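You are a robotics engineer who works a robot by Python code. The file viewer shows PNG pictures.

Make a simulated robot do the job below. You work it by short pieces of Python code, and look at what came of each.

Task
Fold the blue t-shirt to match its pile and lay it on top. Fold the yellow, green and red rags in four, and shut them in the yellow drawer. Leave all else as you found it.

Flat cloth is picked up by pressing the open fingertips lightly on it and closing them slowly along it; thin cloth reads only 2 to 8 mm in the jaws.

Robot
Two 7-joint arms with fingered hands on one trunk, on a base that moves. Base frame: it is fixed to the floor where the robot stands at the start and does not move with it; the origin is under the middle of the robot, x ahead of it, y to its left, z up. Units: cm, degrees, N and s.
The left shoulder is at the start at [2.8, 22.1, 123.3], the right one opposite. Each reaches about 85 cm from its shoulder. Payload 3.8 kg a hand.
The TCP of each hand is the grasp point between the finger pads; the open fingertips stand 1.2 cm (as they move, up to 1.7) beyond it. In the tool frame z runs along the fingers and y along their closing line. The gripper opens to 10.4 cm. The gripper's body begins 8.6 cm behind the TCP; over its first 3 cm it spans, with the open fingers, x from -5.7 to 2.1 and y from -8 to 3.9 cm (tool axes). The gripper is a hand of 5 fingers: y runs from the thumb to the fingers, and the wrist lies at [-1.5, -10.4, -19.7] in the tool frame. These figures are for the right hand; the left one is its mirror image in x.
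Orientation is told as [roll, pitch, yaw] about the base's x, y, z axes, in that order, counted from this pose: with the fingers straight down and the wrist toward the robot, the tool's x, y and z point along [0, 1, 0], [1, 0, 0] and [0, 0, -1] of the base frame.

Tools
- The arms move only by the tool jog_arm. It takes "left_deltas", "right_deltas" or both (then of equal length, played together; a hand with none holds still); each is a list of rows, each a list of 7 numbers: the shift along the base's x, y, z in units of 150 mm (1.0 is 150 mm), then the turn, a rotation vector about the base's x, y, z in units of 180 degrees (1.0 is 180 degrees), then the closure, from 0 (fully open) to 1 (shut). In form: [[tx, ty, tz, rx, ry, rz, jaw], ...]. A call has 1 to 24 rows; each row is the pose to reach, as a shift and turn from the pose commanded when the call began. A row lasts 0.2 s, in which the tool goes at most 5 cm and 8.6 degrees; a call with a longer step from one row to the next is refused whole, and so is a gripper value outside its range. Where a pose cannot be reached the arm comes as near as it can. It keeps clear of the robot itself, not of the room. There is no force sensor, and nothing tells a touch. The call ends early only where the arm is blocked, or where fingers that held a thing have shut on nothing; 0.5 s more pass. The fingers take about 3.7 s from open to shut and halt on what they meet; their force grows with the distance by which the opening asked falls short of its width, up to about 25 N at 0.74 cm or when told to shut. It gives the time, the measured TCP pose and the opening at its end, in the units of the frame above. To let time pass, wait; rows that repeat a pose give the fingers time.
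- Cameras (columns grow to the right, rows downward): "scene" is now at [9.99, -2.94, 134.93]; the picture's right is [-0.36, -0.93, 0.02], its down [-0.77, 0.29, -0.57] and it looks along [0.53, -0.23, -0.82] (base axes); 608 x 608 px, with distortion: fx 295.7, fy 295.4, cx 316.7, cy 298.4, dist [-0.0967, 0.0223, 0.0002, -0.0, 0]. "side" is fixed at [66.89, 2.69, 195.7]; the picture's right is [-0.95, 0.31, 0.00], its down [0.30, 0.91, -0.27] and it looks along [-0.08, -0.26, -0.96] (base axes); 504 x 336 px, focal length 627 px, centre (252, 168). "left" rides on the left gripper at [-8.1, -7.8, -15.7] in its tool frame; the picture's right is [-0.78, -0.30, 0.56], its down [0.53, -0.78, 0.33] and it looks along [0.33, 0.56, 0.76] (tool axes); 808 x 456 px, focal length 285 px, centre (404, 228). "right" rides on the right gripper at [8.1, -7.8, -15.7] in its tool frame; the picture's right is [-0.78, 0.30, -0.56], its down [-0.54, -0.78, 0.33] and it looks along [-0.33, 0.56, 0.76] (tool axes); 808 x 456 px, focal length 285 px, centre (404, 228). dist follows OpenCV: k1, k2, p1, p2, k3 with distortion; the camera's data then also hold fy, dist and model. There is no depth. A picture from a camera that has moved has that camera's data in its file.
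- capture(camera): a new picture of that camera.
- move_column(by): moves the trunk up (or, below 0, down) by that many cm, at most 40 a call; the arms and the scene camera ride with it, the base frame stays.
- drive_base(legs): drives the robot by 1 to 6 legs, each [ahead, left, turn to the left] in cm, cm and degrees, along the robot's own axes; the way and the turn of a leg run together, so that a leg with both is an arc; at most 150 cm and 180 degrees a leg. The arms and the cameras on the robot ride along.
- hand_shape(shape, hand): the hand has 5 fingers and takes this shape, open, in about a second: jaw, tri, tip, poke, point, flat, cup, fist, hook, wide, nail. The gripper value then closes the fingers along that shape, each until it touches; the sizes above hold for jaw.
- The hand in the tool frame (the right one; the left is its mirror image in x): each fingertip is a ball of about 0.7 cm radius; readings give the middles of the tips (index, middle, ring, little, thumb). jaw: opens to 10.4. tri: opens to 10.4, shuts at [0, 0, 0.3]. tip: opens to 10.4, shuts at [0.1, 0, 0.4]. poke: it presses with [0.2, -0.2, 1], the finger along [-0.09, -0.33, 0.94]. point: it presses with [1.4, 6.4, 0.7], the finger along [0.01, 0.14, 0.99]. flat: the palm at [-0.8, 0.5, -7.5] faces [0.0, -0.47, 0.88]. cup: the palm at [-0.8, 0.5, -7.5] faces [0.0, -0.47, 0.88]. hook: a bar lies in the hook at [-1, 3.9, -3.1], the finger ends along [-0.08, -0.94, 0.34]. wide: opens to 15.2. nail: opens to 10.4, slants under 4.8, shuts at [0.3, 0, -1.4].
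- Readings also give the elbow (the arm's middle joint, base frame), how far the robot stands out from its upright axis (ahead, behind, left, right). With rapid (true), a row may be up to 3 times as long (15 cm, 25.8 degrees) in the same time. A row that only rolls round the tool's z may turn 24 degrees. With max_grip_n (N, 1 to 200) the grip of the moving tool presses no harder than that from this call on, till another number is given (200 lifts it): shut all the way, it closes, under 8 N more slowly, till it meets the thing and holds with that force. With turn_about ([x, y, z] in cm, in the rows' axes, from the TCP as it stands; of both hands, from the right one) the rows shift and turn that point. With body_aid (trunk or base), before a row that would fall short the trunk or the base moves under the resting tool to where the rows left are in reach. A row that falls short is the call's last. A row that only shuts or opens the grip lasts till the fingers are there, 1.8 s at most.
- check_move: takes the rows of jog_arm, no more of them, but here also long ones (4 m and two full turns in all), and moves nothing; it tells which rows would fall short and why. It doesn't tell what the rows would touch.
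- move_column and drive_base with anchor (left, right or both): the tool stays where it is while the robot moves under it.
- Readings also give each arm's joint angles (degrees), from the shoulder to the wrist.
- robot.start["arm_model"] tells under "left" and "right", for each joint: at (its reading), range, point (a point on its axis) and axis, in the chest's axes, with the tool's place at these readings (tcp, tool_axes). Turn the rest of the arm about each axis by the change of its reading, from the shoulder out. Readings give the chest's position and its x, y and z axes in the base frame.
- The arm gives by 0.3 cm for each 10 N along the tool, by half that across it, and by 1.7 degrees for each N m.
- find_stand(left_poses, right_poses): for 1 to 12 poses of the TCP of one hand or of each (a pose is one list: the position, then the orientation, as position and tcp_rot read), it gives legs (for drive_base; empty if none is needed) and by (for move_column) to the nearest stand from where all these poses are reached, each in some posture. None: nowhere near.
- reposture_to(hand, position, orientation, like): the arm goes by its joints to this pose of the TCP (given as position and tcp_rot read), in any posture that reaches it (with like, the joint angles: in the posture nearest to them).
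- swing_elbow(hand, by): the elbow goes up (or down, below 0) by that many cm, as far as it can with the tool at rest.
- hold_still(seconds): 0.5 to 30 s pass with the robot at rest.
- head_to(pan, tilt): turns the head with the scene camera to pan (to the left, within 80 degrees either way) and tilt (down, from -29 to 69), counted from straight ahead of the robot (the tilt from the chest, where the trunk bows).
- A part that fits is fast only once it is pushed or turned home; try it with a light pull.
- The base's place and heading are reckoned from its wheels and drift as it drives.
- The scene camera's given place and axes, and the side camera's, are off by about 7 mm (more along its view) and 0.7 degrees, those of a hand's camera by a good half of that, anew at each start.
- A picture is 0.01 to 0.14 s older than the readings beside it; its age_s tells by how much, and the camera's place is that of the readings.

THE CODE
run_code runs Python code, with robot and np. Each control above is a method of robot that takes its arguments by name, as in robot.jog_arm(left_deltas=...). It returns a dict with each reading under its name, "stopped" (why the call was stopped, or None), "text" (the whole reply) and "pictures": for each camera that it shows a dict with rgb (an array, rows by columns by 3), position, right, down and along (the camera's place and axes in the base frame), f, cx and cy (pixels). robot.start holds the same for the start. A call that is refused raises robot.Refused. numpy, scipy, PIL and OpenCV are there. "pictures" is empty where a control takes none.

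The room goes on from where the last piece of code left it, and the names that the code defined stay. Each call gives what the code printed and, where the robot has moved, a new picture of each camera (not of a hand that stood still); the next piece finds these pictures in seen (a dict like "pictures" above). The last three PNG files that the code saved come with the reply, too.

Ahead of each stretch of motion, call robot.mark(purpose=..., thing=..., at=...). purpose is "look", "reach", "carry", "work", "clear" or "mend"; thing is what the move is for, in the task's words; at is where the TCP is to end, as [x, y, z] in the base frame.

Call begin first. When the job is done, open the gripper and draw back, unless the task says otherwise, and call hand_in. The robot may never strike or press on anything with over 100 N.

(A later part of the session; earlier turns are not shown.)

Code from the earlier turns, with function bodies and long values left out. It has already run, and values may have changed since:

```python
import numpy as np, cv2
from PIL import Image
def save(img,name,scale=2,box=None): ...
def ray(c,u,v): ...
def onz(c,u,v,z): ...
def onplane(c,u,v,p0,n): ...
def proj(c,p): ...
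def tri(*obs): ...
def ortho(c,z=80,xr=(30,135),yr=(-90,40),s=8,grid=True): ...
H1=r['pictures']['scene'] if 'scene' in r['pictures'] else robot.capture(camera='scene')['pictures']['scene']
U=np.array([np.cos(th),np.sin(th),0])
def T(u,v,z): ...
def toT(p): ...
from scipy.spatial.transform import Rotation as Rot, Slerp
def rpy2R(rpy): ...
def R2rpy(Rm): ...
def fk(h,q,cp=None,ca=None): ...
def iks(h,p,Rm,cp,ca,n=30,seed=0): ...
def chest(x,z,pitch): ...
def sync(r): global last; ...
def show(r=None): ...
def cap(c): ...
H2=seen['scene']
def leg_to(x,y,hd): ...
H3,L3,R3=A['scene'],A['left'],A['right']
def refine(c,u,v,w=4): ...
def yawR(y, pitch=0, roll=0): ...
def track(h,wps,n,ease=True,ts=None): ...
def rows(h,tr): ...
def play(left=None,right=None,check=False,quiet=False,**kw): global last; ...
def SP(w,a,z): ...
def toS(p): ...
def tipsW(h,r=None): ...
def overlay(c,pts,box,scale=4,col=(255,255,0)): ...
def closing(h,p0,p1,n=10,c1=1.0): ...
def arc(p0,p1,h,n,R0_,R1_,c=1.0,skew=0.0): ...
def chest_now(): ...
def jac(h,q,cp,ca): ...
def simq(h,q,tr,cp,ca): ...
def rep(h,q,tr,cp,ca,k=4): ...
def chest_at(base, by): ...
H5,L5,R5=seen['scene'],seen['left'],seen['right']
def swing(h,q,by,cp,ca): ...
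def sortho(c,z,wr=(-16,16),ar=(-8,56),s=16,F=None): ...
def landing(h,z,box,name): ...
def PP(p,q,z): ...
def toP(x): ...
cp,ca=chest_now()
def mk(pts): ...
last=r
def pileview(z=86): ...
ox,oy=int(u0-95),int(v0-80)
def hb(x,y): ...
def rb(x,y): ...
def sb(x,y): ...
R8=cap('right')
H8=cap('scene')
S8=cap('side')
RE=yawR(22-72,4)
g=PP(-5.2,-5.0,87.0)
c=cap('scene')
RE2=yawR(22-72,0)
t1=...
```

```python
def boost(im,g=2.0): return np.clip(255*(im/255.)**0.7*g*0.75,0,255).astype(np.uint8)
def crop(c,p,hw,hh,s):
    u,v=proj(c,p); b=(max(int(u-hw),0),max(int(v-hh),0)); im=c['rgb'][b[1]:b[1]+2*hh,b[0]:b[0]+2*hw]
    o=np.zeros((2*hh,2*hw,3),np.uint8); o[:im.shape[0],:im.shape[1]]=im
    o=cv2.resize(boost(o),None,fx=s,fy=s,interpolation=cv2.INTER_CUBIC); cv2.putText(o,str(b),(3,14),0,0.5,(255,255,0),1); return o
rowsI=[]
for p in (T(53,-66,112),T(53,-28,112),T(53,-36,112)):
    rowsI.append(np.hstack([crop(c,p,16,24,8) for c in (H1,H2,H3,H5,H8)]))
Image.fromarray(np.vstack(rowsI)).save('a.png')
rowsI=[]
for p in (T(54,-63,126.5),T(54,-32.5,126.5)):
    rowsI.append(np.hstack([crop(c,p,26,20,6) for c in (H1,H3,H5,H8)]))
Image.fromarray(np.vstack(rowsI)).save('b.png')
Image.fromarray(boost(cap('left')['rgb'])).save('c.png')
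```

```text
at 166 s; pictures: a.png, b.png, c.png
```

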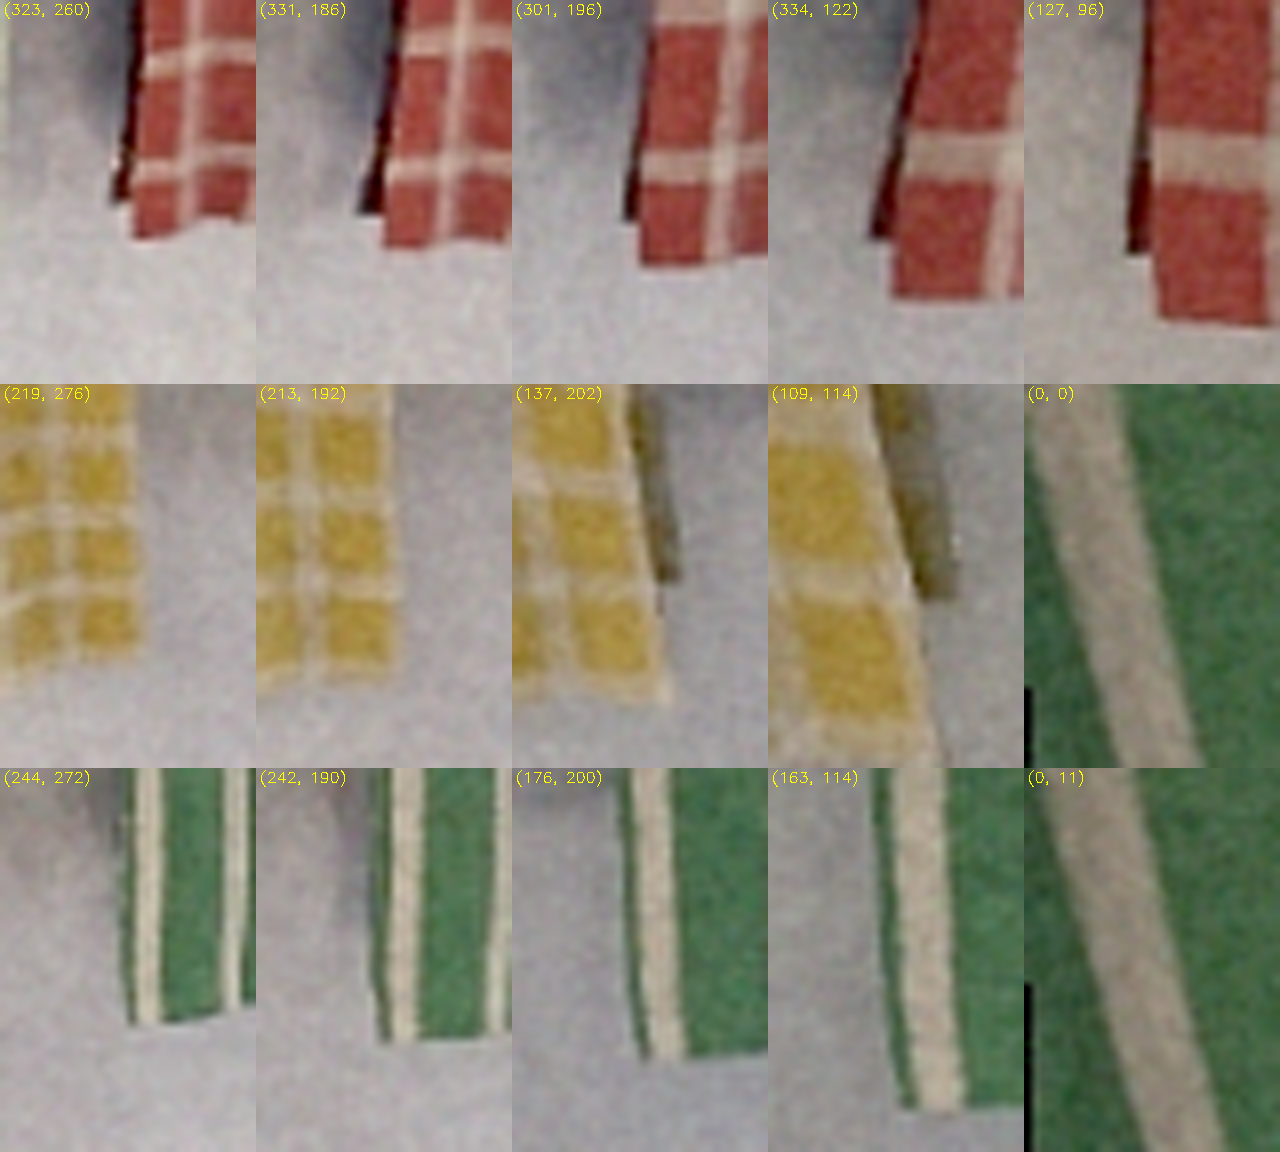

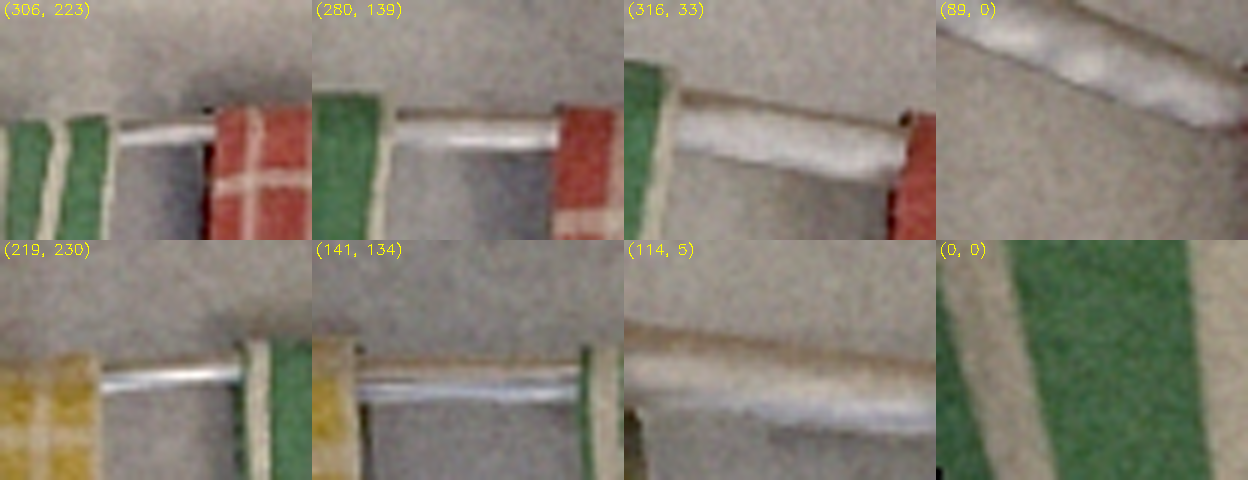

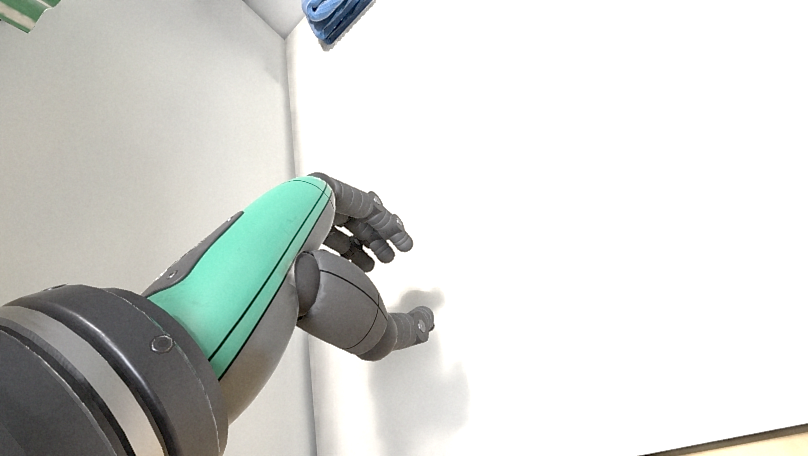

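```python
def cc(c,b,x,y,s,col,w,row=0,hh=0): return (c,b[0]+(x-col*w)/s-.44,b[1]+(y-row*hh)/s-.44)
rb_=[cc(H1,(323,260),112,205,8,0,256),cc(H2,(331,186),360,213,8,1,256),cc(H3,(301,196),624,221,8,2,256),cc(H5,(334,122),868,238,8,3,256),cc(H8,(127,96),1127,253,8,4,256)]
rf_=[cc(H1,(323,260),133,240,8,0,256),cc(H2,(331,186),384,248,8,1,256),cc(H3,(301,196),639,267,8,2,256),cc(H5,(334,122),891,298,8,3,256),cc(H8,(127,96),1158,318,8,4,256)]
for n,o in (('red back',rb_),('red front',rf_)):
    p,e=tri(*o); print(n,toT(p),e)
yb=[cc(H3,(137,202),682,582,8,2,256,1,384),cc(H5,(109,114),960,598,8,3,256,1,384)]
for o in yb: print('yellow back',[toT(onplane(*o,T(u,0,0),U)).round(1) for u in (54,55,56)])
yf=[cc(H3,(137,202),672,702,8,2,256,1,384),(H5,128,163)]
for o in yf: print('yellow front',[toT(onplane(*o,T(u,0,0),U)).round(1) for u in (52,53)])
# rail centre line and edges
for c,b,col,row,x,ys in ((H1,(306,223),0,0,165,(118,146)),(H3,(280,139),1,0,475,(113,151)),(H5,(316,33),2,0,790,(105,170)),(H1,(219,230),0,1,170,(357,388)),(H3,(141,134),1,1,470,(358,403)),(H5,(114,5),2,1,780,(340,424))):
    print([[toT(onplane(*cc(c,b,x,y,6,col,312,row,240),T(u,0,0),U))[2].round(2) for y in ys] for u in (53,54,55)], np.round(c['position'][2]))
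```

```text
red back [ 55.   -66.05 110.95] [0.13, 0.11, 0.02, 0.01, 0.23]
red front [ 53.03 -65.94 109.86] [0.08, 0.13, 0.03, 0.06, 0.17]
yellow back [array([ 54. , -28.6, 111.7]), array([ 55. , -28.5, 111.5]), array([ 56. , -28.4, 111.3])]
yellow back [array([ 54. , -28.7, 111.6]), array([ 55. , -28.5, 111.5]), array([ 56. , -28.3, 111.5])]
yellow front [array([ 52. , -28.2, 108.9]), array([ 53. , -28. , 108.6])]
yellow front [array([ 52. , -27.9, 108.5]), array([ 53. , -27.6, 108.3])]
[[np.float64(127.21), np.float64(125.61)], [np.float64(127.04), np.float64(125.43)], [np.float64(126.88), np.float64(125.25)]] 141.0
[[np.float64(126.88), np.float64(125.49)], [np.float64(126.89), np.float64(125.48)], [np.float64(126.89), np.float64(125.46)]] 127.0
[[np.float64(126.82), np.float64(125.31)], [np.float64(127.0), np.float64(125.48)], [np.float64(127.19), np.float64(125.64)]] 116.0
[[np.float64(126.99), np.float64(125.48)], [np.float64(126.82), np.float64(125.29)], [np.float64(126.66), np.float64(125.11)]] 141.0
[[np.float64(126.8), np.float64(125.36)], [np.float64(126.81), np.float64(125.35)], [np.float64(126.81), np.float64(125.33)]] 127.0
[[np.float64(126.82), np.float64(125.27)], [np.float64(127.01), np.float64(125.43)], [np.float64(127.2), np.float64(125.59)]] 116.0
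at 166 s; pictures: none, as the robot has not moved
```

```python
robot.mark(purpose='reach',thing='yellow rag on the rail',at=list(T(53.7,-17,126.3)))
r=robot.move_column(by=11.5); sync(r); show()
lg=leg_to(*T(-25.3,-32,0)[:2],15.8); print(lg)
r=robot.drive_base(legs=[lg]); sync(r); show()
r=robot.head_to(pan=3,tilt=21); sync(r)
```

```text
stopped: None t 168.0 base [25.31, -31.3, 12.8] out [71.0, 38.0, 44.0, 55.0] chest [26.23, -31.15, 115.35] pitch 8.1 trunk [-22.6, 23.0]
  left p [81.65, 10.03, 100.31] T [ 39.1 -12.5 100.3] rot [-0.2, 0.0, -71.3] w 4.16 q [93, 22, -33, 22, 74, -103, -84] elbT [  8.  -7. 115.]
  right p [90.13, -63.17, 107.28] T [ 27.4 -85.2 107.3] rot [-0.2, 0.4, -17.9] w 3.52 q [78, 66, -43, 91, 54, -92, 42] elbT [-11. -86. 112.]
[0.9095442955206906, 4.949611017411273, 3.0]
stopped: None t 169.6 base [24.65, -26.08, 15.5] out [70.0, 38.0, 44.0, 55.0] chest [25.72, -26.18, 115.36] pitch 8.0 trunk [-22.6, 23.0]
  left p [78.93, 17.93, 100.55] T [ 38.7  -4.2 100.6] rot [0.0, 0.1, -68.2] w 4.16 q [93, 22, -33, 22, 74, -103, -84] elbT [  7.  -0. 115.]
  right p [91.27, -54.79, 107.37] T [ 30.7 -77.5 107.4] rot [-0.1, 0.1, -14.9] w 3.52 q [78, 66, -43, 92, 54, -92, 42] elbT [ -7. -80. 112.]
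at 171 s; pictures: scene, right, left, side
```

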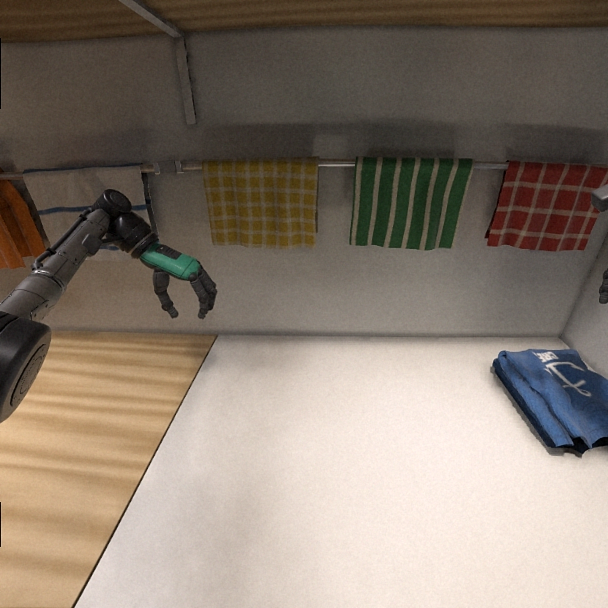

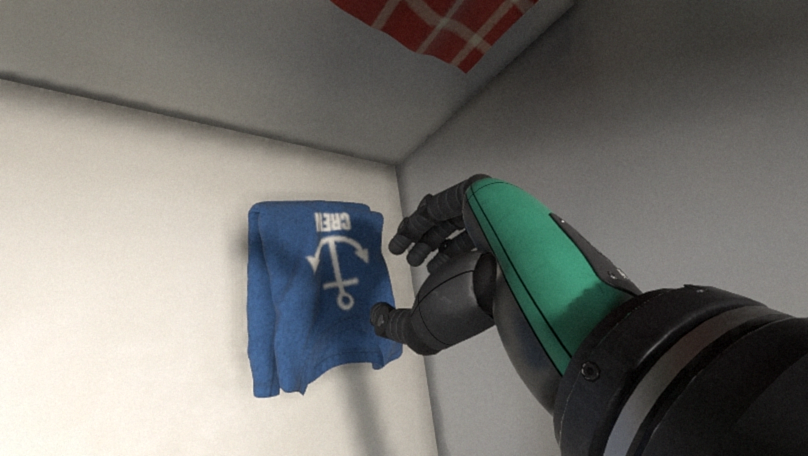

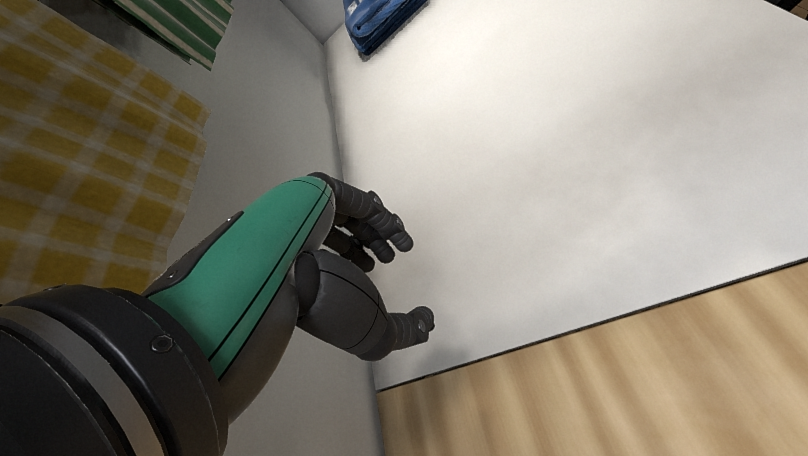

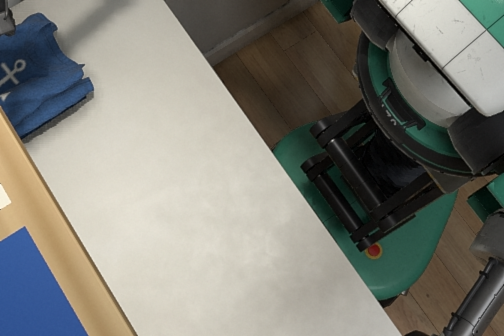

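```python
H9=seen['scene']
for n,(u,v) in dict(yTL=(203.5,163),yTR=(319.5,162),gTL=(356,162),gTR=(472.5,164),rTL=(507,165),rail=(338,162.5),rail2=(490,165.5),rail0=(194,166)).items(): print(n,toT(onplane(H9,u,v,T(53.3,0,0),U)).round(2))
print('back edge',toT(onz(H9,216,335,80)),toT(onz(H9,560,337,80)))
def TR(yaw=0,pitch=0,tw=0): return yawR(15.8+yaw,pitch)@Rot.from_euler('y',tw,degrees=True).as_matrix()
PIT=-45; z0=TR(0,PIT)[:,2]
RLr,RRr=TR(0,PIT,-15),TR(0,PIT,15)
cp,ca=chest_now()
def railpt(v,back=0): return T(53.8,v,126.15)-z0*(0.2+back)
tl=track('left',[(T(33,-5,112),TR(-45,-20,-5),0.58),(T(38,-8,128),TR(-10,-40,-12),0.56),(railpt(-8.3,6),RLr,0.55)],24)
tr_=track('right',[(T(30,-55,118),TR(-12,-20,5),0.62),(T(37,-33,129),TR(0,-40,12),0.56),(railpt(-26,6),RRr,0.55)],24)
ql=rep('left',last['left_joint angles'],tl+[(railpt(-8.3),RLr,0)],cp,ca,5); qr=rep('right',last['right_joint angles'],tr_+[(railpt(-26),RRr,0)],cp,ca,5)
play(tl,tr_,check=True)
for h,q,v,R_ in (('left',ql,-8.3,-15),('right',qr,-26,15)):
    seq=[(T(36,v,130),TR(0,-45,R_),1),(T(36,v,115),TR(0,-40,R_),1),(T(37,v,99),TR(0,-35,R_),1),(T(28,v,90),TR(0,-30,R_),1),(T(21,v,82.5),TR(0,-30,R_),1)]
    rep(h,q,seq,cp,ca,1)
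```

```text
yTL [ 53.3   -5.85 126.63]
yTR [ 53.3  -29.25 126.37]
gTL [ 53.3  -36.38 126.38]
gTR [ 53.3  -59.27 126.5 ]
rTL [ 53.3  -66.25 126.58]
rail [ 53.3  -32.87 126.27]
rail2 [ 53.3  -62.84 126.35]
rail0 [ 53.3   -3.75 126.12]
back edge [58.73  1.33 80.  ] [  60.5  -100.38   80.  ]
   left 0 [88, 26, -31, 33, 76, -103, -78] elbT [  7.   1. 113.] wrT [ 38.   7. 120.] res 0.0
   left 5 [71, 37, -19, 67, 84, -98, -50] elbT [  2.   7. 107.] wrT [ 31.   9. 123.] res 0.0
   left 10 [63, 43, -8, 88, 82, -87, -21] elbT [ -1.   9. 105.] wrT [ 23.   9. 127.] res 0.0
   left 15 [72, 40, -10, 95, 64, -76, 5] elbT [  1.   8. 107.] wrT [ 19.   4. 135.] res 0.0
   left 20 [81, 32, -18, 84, 46, -66, 14] elbT [  5.   5. 110.] wrT [ 24.  -1. 137.] res 0.0
   left 24 [87, 23, -22, 59, 41, -48, 7] elbT [  7.   0. 112.] wrT [ 33.  -2. 132.] res 0.0
   right 0 [78, 67, -43, 94, 55, -92, 44] elbT [ -8. -80. 112.] wrT [ 20. -72. 128.] res 0.0
   right 5 [80, 65, -41, 111, 54, -94, 52] elbT [ -7. -80. 112.] wrT [ 15. -63. 130.] res 0.0
   right 10 [89, 48, -45, 113, 45, -94, 56] elbT [  0. -74. 113.] wrT [ 13. -52. 134.] res 0.0
   right 15 [98, 26, -51, 100, 33, -84, 57] elbT [  6. -65. 117.] wrT [ 16. -41. 137.] res 0.0
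   right 20 [102, 11, -56, 75, 25, -66, 56] elbT [  8. -57. 119.] wrT [ 23. -34. 137.] res 0.0
   right 24 [104, -4, -58, 38, 24, -41, 50] elbT [  8. -50. 120.] wrT [ 33. -33. 132.] res 0.0
every row is in reach
left fingertips at the last pose, as now bent (base frame): [[92.6, 16.7, 132.3], [92.5, 18.5, 132.0], [92.1, 20.2, 132.0], [91.2, 21.8, 132.7], [88.7, 16.3, 128.3]]
right fingertips at the last pose, as now bent (base frame): [[96.9, 1.0, 132.2], [97.7, -0.5, 131.8], [98.2, -2.1, 131.8], [98.2, -3.8, 132.5], [93.7, -0.5, 128.6]]
   left 0 [72, 39, -13, 105, 43, -73, 26] elbT [  2.   8. 107.] wrT [ 15.  -2. 136.] res 0.0
   left 1 [46, 42, -8, 116, 39, -62, 29] elbT [-5.  9. 99.] wrT [ 16.  -2. 123.] res 0.0
   left 2 [27, 40, -9, 112, 33, -47, 27] elbT [-10.   8.  94.] wrT [ 18.  -2. 108.] res 0.0
   left 3 [1, 41, 0, 125, 28, -41, 30] elbT [-20.   9.  93.] wrT [ 10.  -2. 101.] res 0.0
   left 4 [-21, 36, 4, 128, 21, -28, 28] elbT [-29.   7.  93.] wrT [ 3. -2. 93.] res 0.0
   right 0 [99, 13, -56, 93, 22, -77, 63] elbT [  8. -59. 117.] wrT [ 15. -33. 136.] res 0.0
   right 1 [85, 19, -63, 103, 13, -74, 72] elbT [  7. -61. 109.] wrT [ 16. -33. 123.] res 0.0
   right 2 [71, 21, -71, 100, 1, -65, 81] elbT [  5. -62. 103.] wrT [ 18. -33. 108.] res 0.0
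   right 3 [60, 26, -77, 112, -8, -72, 88] elbT [  1. -64.  98.] wrT [ 10. -33. 101.] res 0.0
   right 4 [51, 27, -86, 115, -23, -74, 96] elbT [ -2. -65.  95.] wrT [  3. -33.  93.] res 0.0
at 171 s; pictures: scene, side
```

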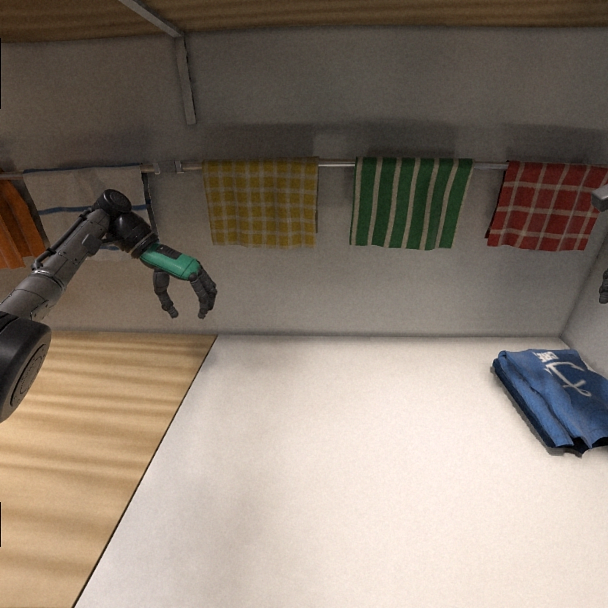

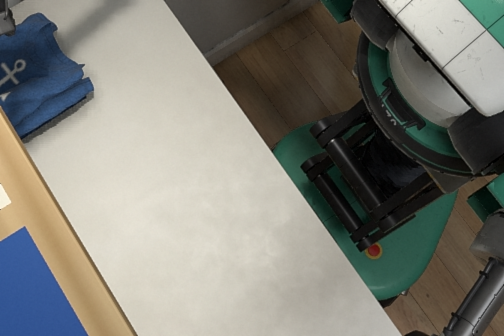

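```python
tl=track('left',[(T(33,-5,112),TR(-45,-20,-5),0.58),(T(38,-8,128),TR(-10,-40,-12),0.56),(railpt(-8.4,6),RLr,0.55)],24)
tr_=track('right',[(T(30,-55,118),TR(-12,-20,5),0.62),(T(37,-33,129),TR(0,-40,12),0.56),(railpt(-26.6,6),RRr,0.55)],24)
robot.mark(purpose='reach',thing='yellow rag, top corners',at=list(railpt(-8.4)))
r=play(tl,tr_)
def railview(h,v,name,box=(200,100,620,420),s=2.5):
    c=cap(h); c2=dict(c); c2['rgb']=boost(c['rgb'],1.6)
    pts=[T(53.8,vv,126.15) for vv in np.arange(round(v)-12,round(v)+13,1.0)]
    im=overlay(c2,pts,box,s,(0,255,255))
    for p in tipsW(h)[[0,1,4]]:
        u,vv=proj(c,p); cv2.circle(im,(int((u+.5-box[0])*s),int((vv+.5-box[1])*s)),4,(255,0,0),1)
    Image.fromarray(im).save(name); return c
La=railview('left',-8.4,'a.png'); Ra=railview('right',-26.6,'b.png')
```

```text
stopped: None t 176.4 base [24.65, -26.11, 15.5] out [79.0, 38.0, 41.0, 33.0] chest [25.71, -26.11, 115.43] pitch 8.0 trunk [-22.6, 23.0]
  left p [90.42, 16.75, 130.52] T [ 49.4  -8.4 130.5] rot [-15.1, -44.9, 16.0] w 4.58 q [87, 26, -21, 70, 40, -58, 12] elbT [  6.   1. 113.]
  right p [95.33, -0.73, 130.48] T [ 49.4 -26.6 130.5] rot [14.9, -44.9, 15.9] w 4.58 q [104, 2, -55, 54, 24, -53, 51] elbT [  8. -53. 120.]
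  err left [-0.02 -0.02 -0.01] tips [[-0.65, 3.01, 0.35], [1.17, 3.04, 0.34], [2.73, 3.05, 0.01], [4.37, 3.23, -1.2], [-0.03, -3.02, 0.29]]
  err right [-0.06  0.01 -0.05] tips [[0.8, 3.03, 0.34], [-1.1, 3.0, 0.35], [-2.75, 3.05, 0.0], [-4.28, 3.34, -1.22], [0.0, -2.99, 0.35]]
at 176 s; pictures: scene, right, left, side, a.png, b.png
```

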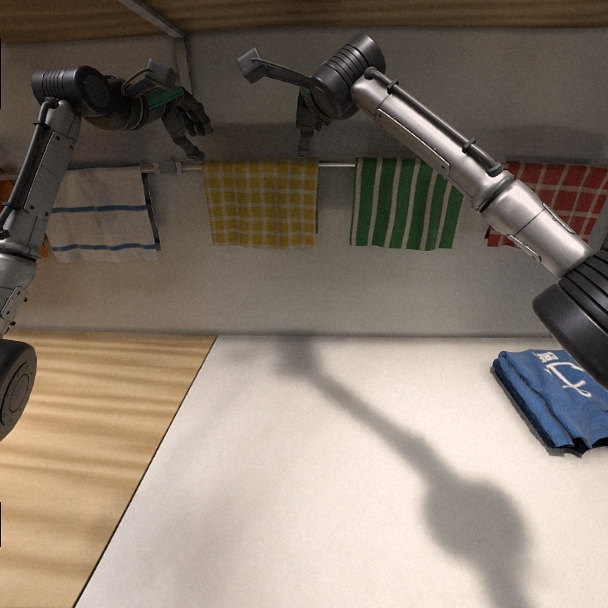

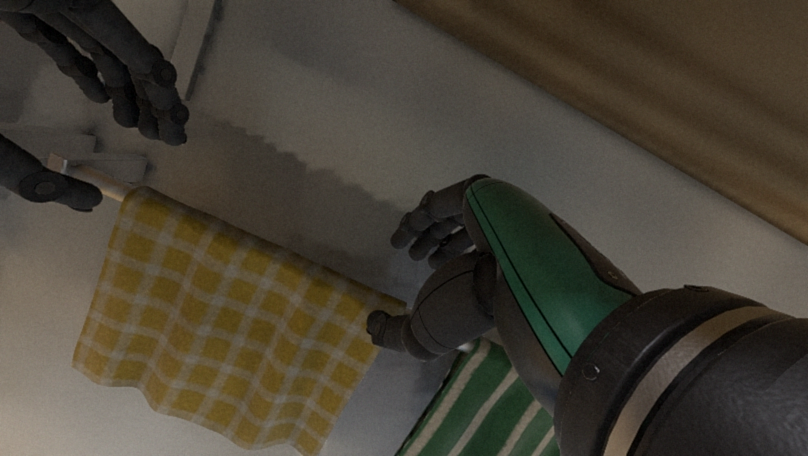

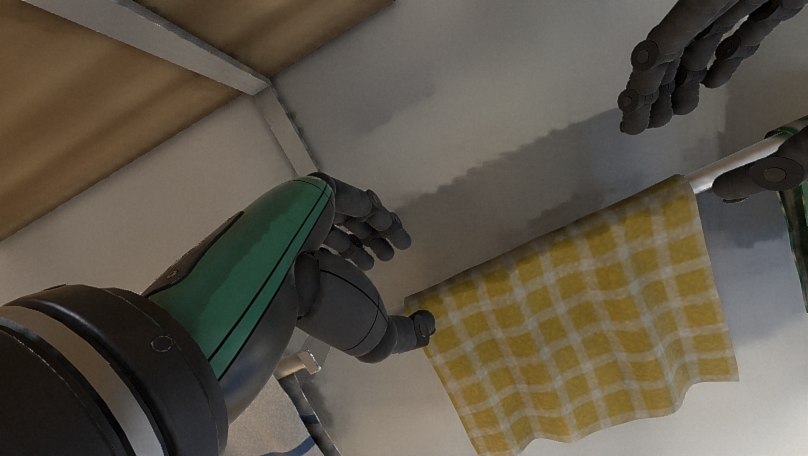

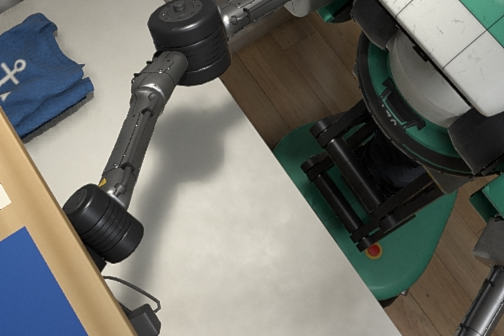

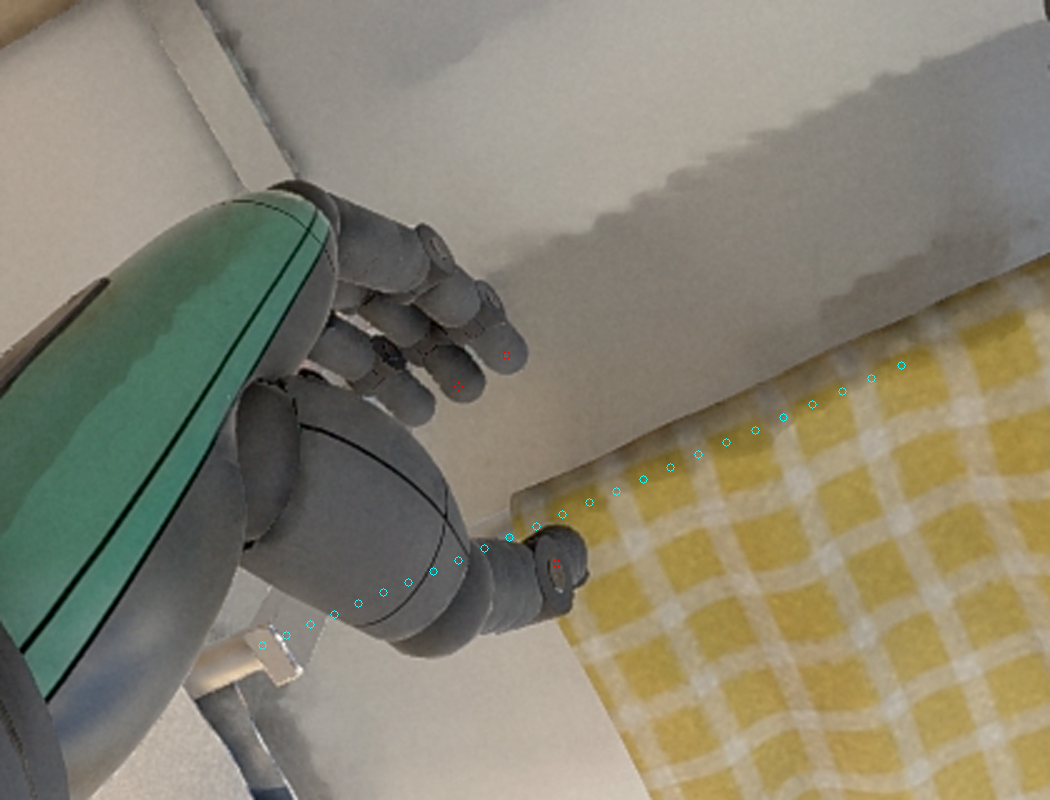

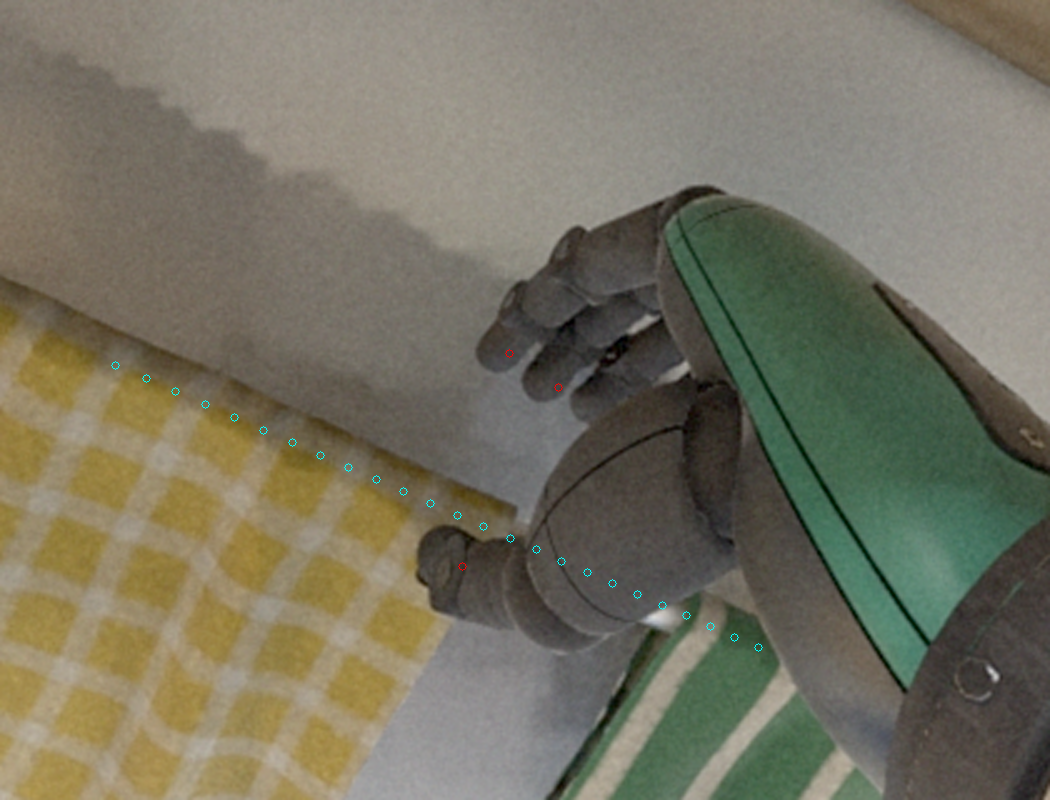

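```python
for o in ([(La,406,299),(Ra,135,187)],[(La,683,175),(Ra,406,303)],[(La,406,299),(Ra,135,187),(H9,203.5,159.5)],[(La,683,175),(Ra,406,303),(H9,319.5,157)]):
    p,e=tri(*o); print(toT(p),e)
r=play(track('left',[(railpt(-8.5),RLr,None)],6),track('right',[(railpt(-26.5),RRr,None)],6))
La=railview('left',-8.4,'a.png',(300,130,560,400),4); Ra=railview('right',-26.6,'b.png',(260,130,520,400),4)
```

```text
[ 52.51  -7.15 127.72] [0.2, 0.2]
[ 51.32 -28.01 128.44] [0.07, 0.07]
[ 53.02  -6.62 127.39] [0.47, 0.17, 0.5]
[ 53.13 -29.04 127.51] [0.4, 0.52, 0.31]
stopped: None t 178.1 base [24.65, -26.11, 15.5] out [83.0, 38.0, 39.0, 33.0] chest [25.72, -26.09, 115.4] pitch 8.0 trunk [-22.6, 23.0]
  left p [94.53, 17.84, 126.26] T [ 53.6  -8.5 126.3] rot [-15.2, -45.1, 16.0] w 4.58 q [86, 22, -21, 60, 40, -49, 7] elbT [  7.  -0. 112.]
  right p [99.38, 0.58, 126.26] T [ 53.6 -26.4 126.3] rot [15.0, -45.0, 15.8] w 4.58 q [105, -2, -62, 40, 27, -41, 52] elbT [  8. -51. 120.]
  err left [-0.02  0.01 -0.03] tips [[-0.65, 3.01, 0.35], [1.17, 3.04, 0.34], [2.73, 3.05, 0.01], [4.37, 3.23, -1.2], [-0.03, -3.02, 0.29]]
  err right [-0.07  0.07 -0.03] tips [[0.8, 3.03, 0.34], [-1.1, 3.0, 0.35], [-2.75, 3.05, 0.0], [-4.28, 3.34, -1.22], [0.0, -2.99, 0.35]]
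at 178 s; pictures: scene, right, left, side, a.png, b.png
```

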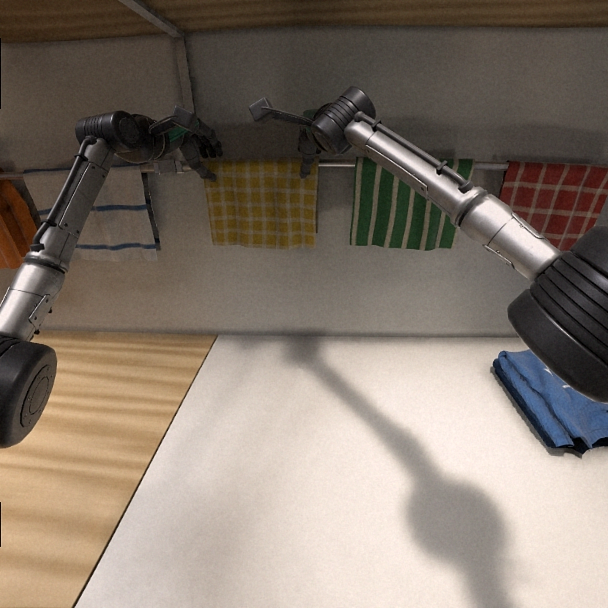

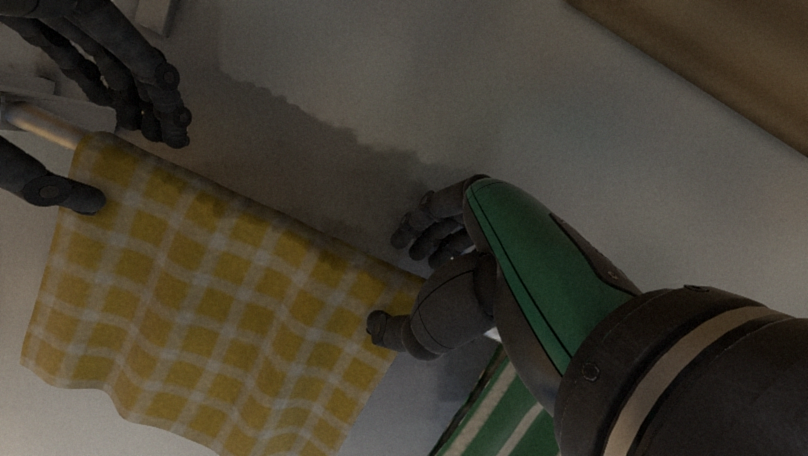

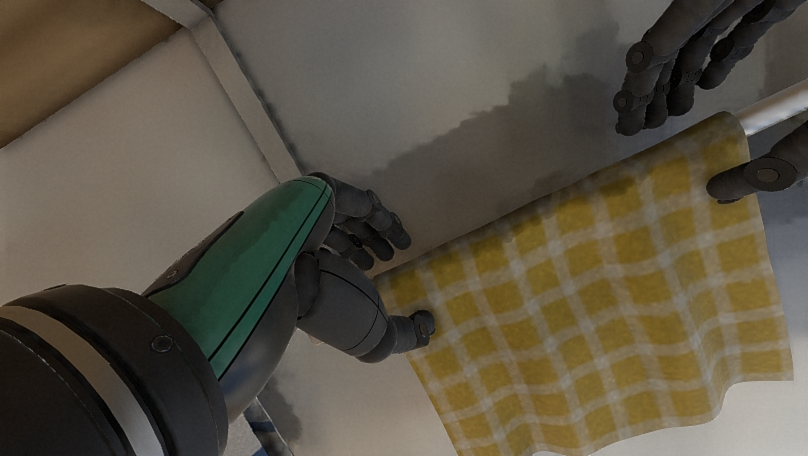

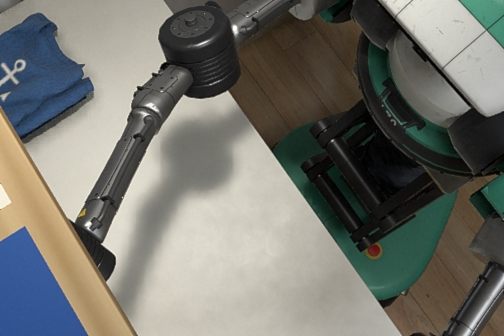

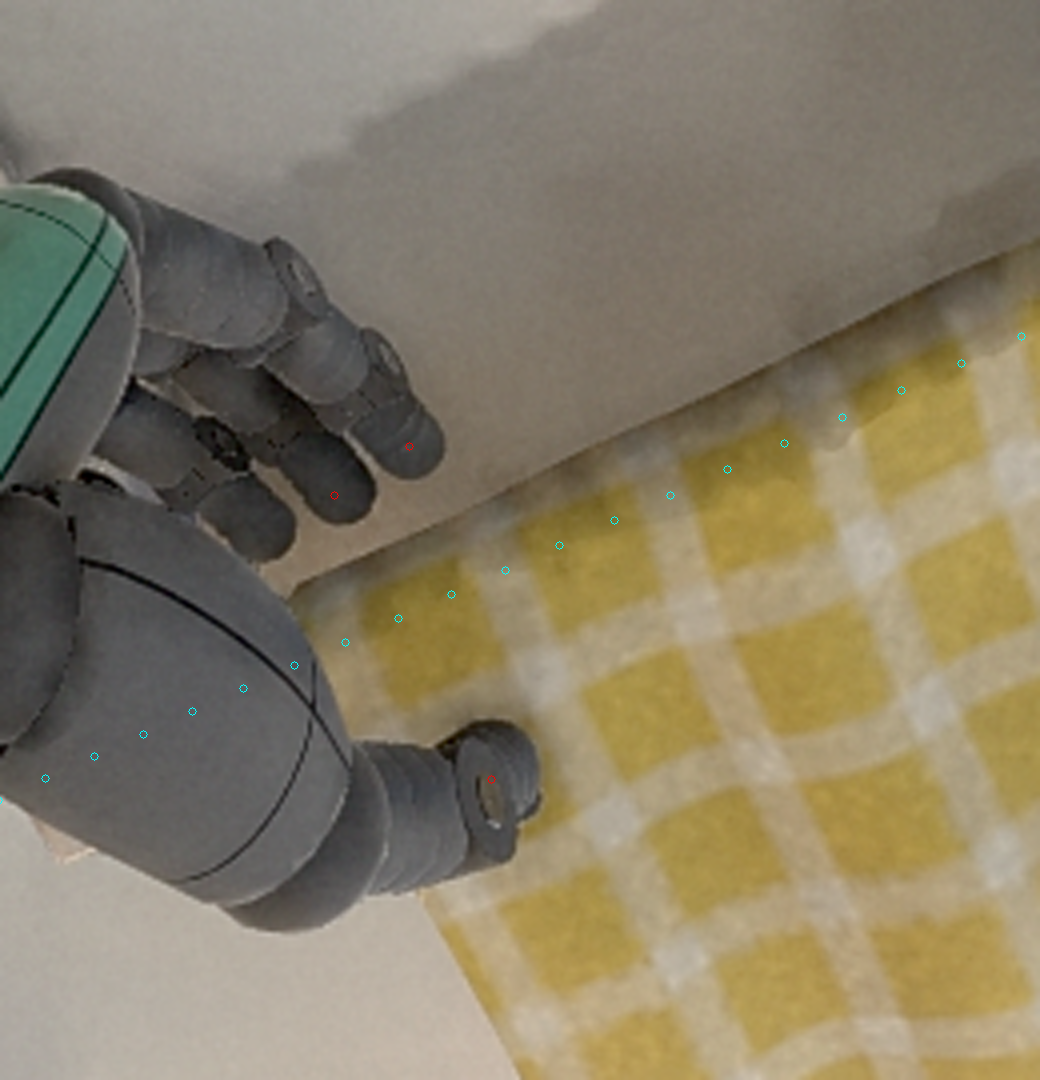

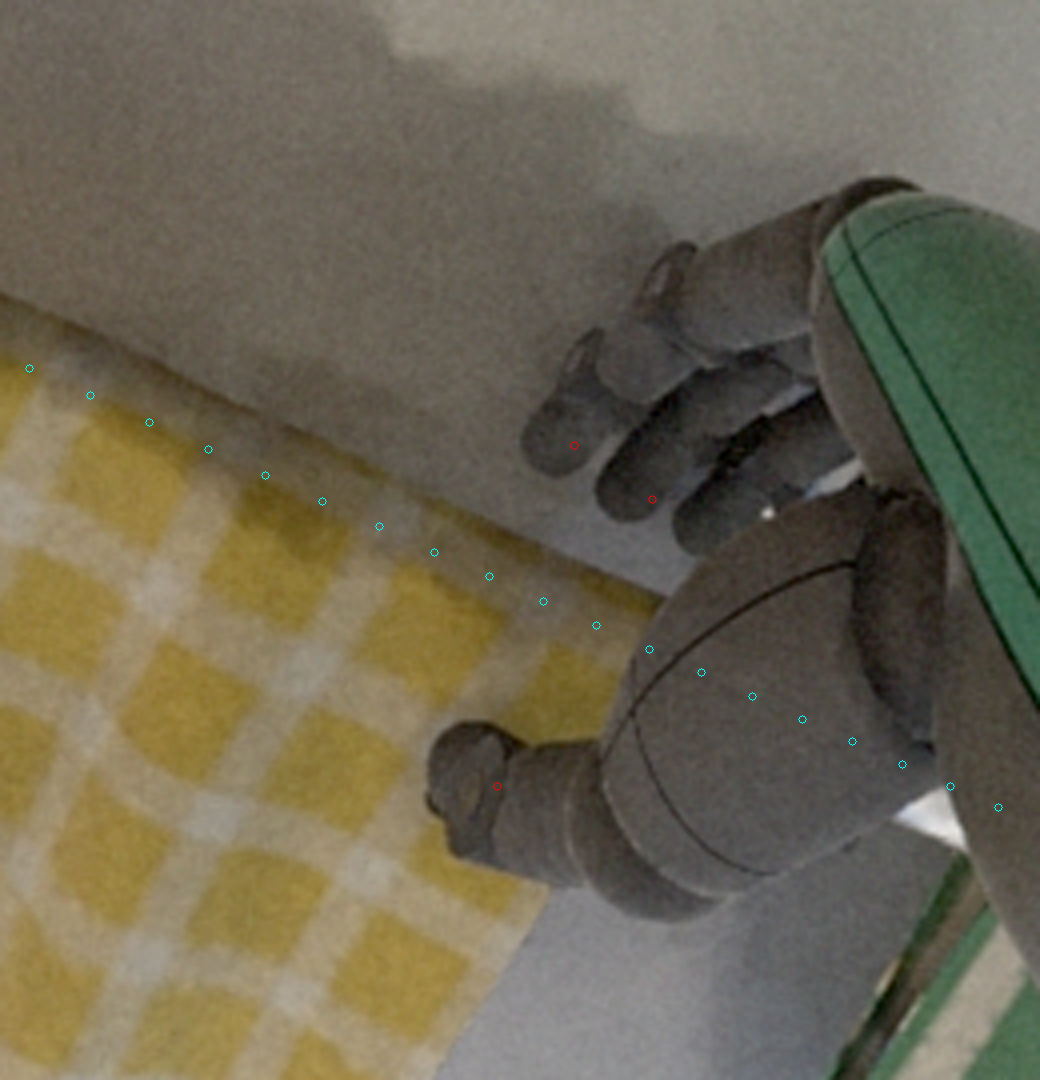

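```python
robot.mark(purpose='work',thing='yellow rag: pinch it off the rail',at=list(railpt(-8.5,2.5)))
r=play(closing('left',railpt(-8.5),railpt(-8.5),7,0.9),closing('right',railpt(-26.5),railpt(-26.5),7,0.9),max_grip_n=5)
La=railview('left',-8.4,'a.png',(300,130,560,400),4); Ra=railview('right',-26.6,'b.png',(260,130,520,400),4)
```

```text
stopped: None t 182.4 base [24.65, -26.11, 15.5] out [82.0, 38.0, 39.0, 33.0] chest [25.61, -26.16, 115.39] pitch 8.0 trunk [-22.6, 23.0]
  left p [94.38, 17.8, 126.38] T [ 53.5  -8.5 126.4] rot [-15.1, -45.2, 15.9] w 1.66 q [86, 22, -21, 60, 40, -49, 7] elbT [  7.  -0. 112.]
  right p [99.38, 0.57, 126.33] T [ 53.6 -26.4 126.3] rot [14.8, -45.1, 16.0] w 1.96 q [105, -3, -62, 40, 27, -41, 52] elbT [  8. -50. 120.]
  err left [-0.17 -0.03  0.09] tips [[-0.65, 1.62, 0.39], [0.99, 1.67, 0.43], [2.82, 1.52, -0.04], [4.32, 1.25, -1.24], [-0.04, -1.46, 0.32]]
  err right [-0.07  0.06  0.04] tips [[0.64, 1.4, 0.32], [-1.11, 1.54, 0.28], [-2.87, 1.49, 0.1], [-4.3, 1.4, -1.21], [0.01, -1.36, 0.19]]
at 183 s; pictures: scene, right, left, side, a.png, b.png
```

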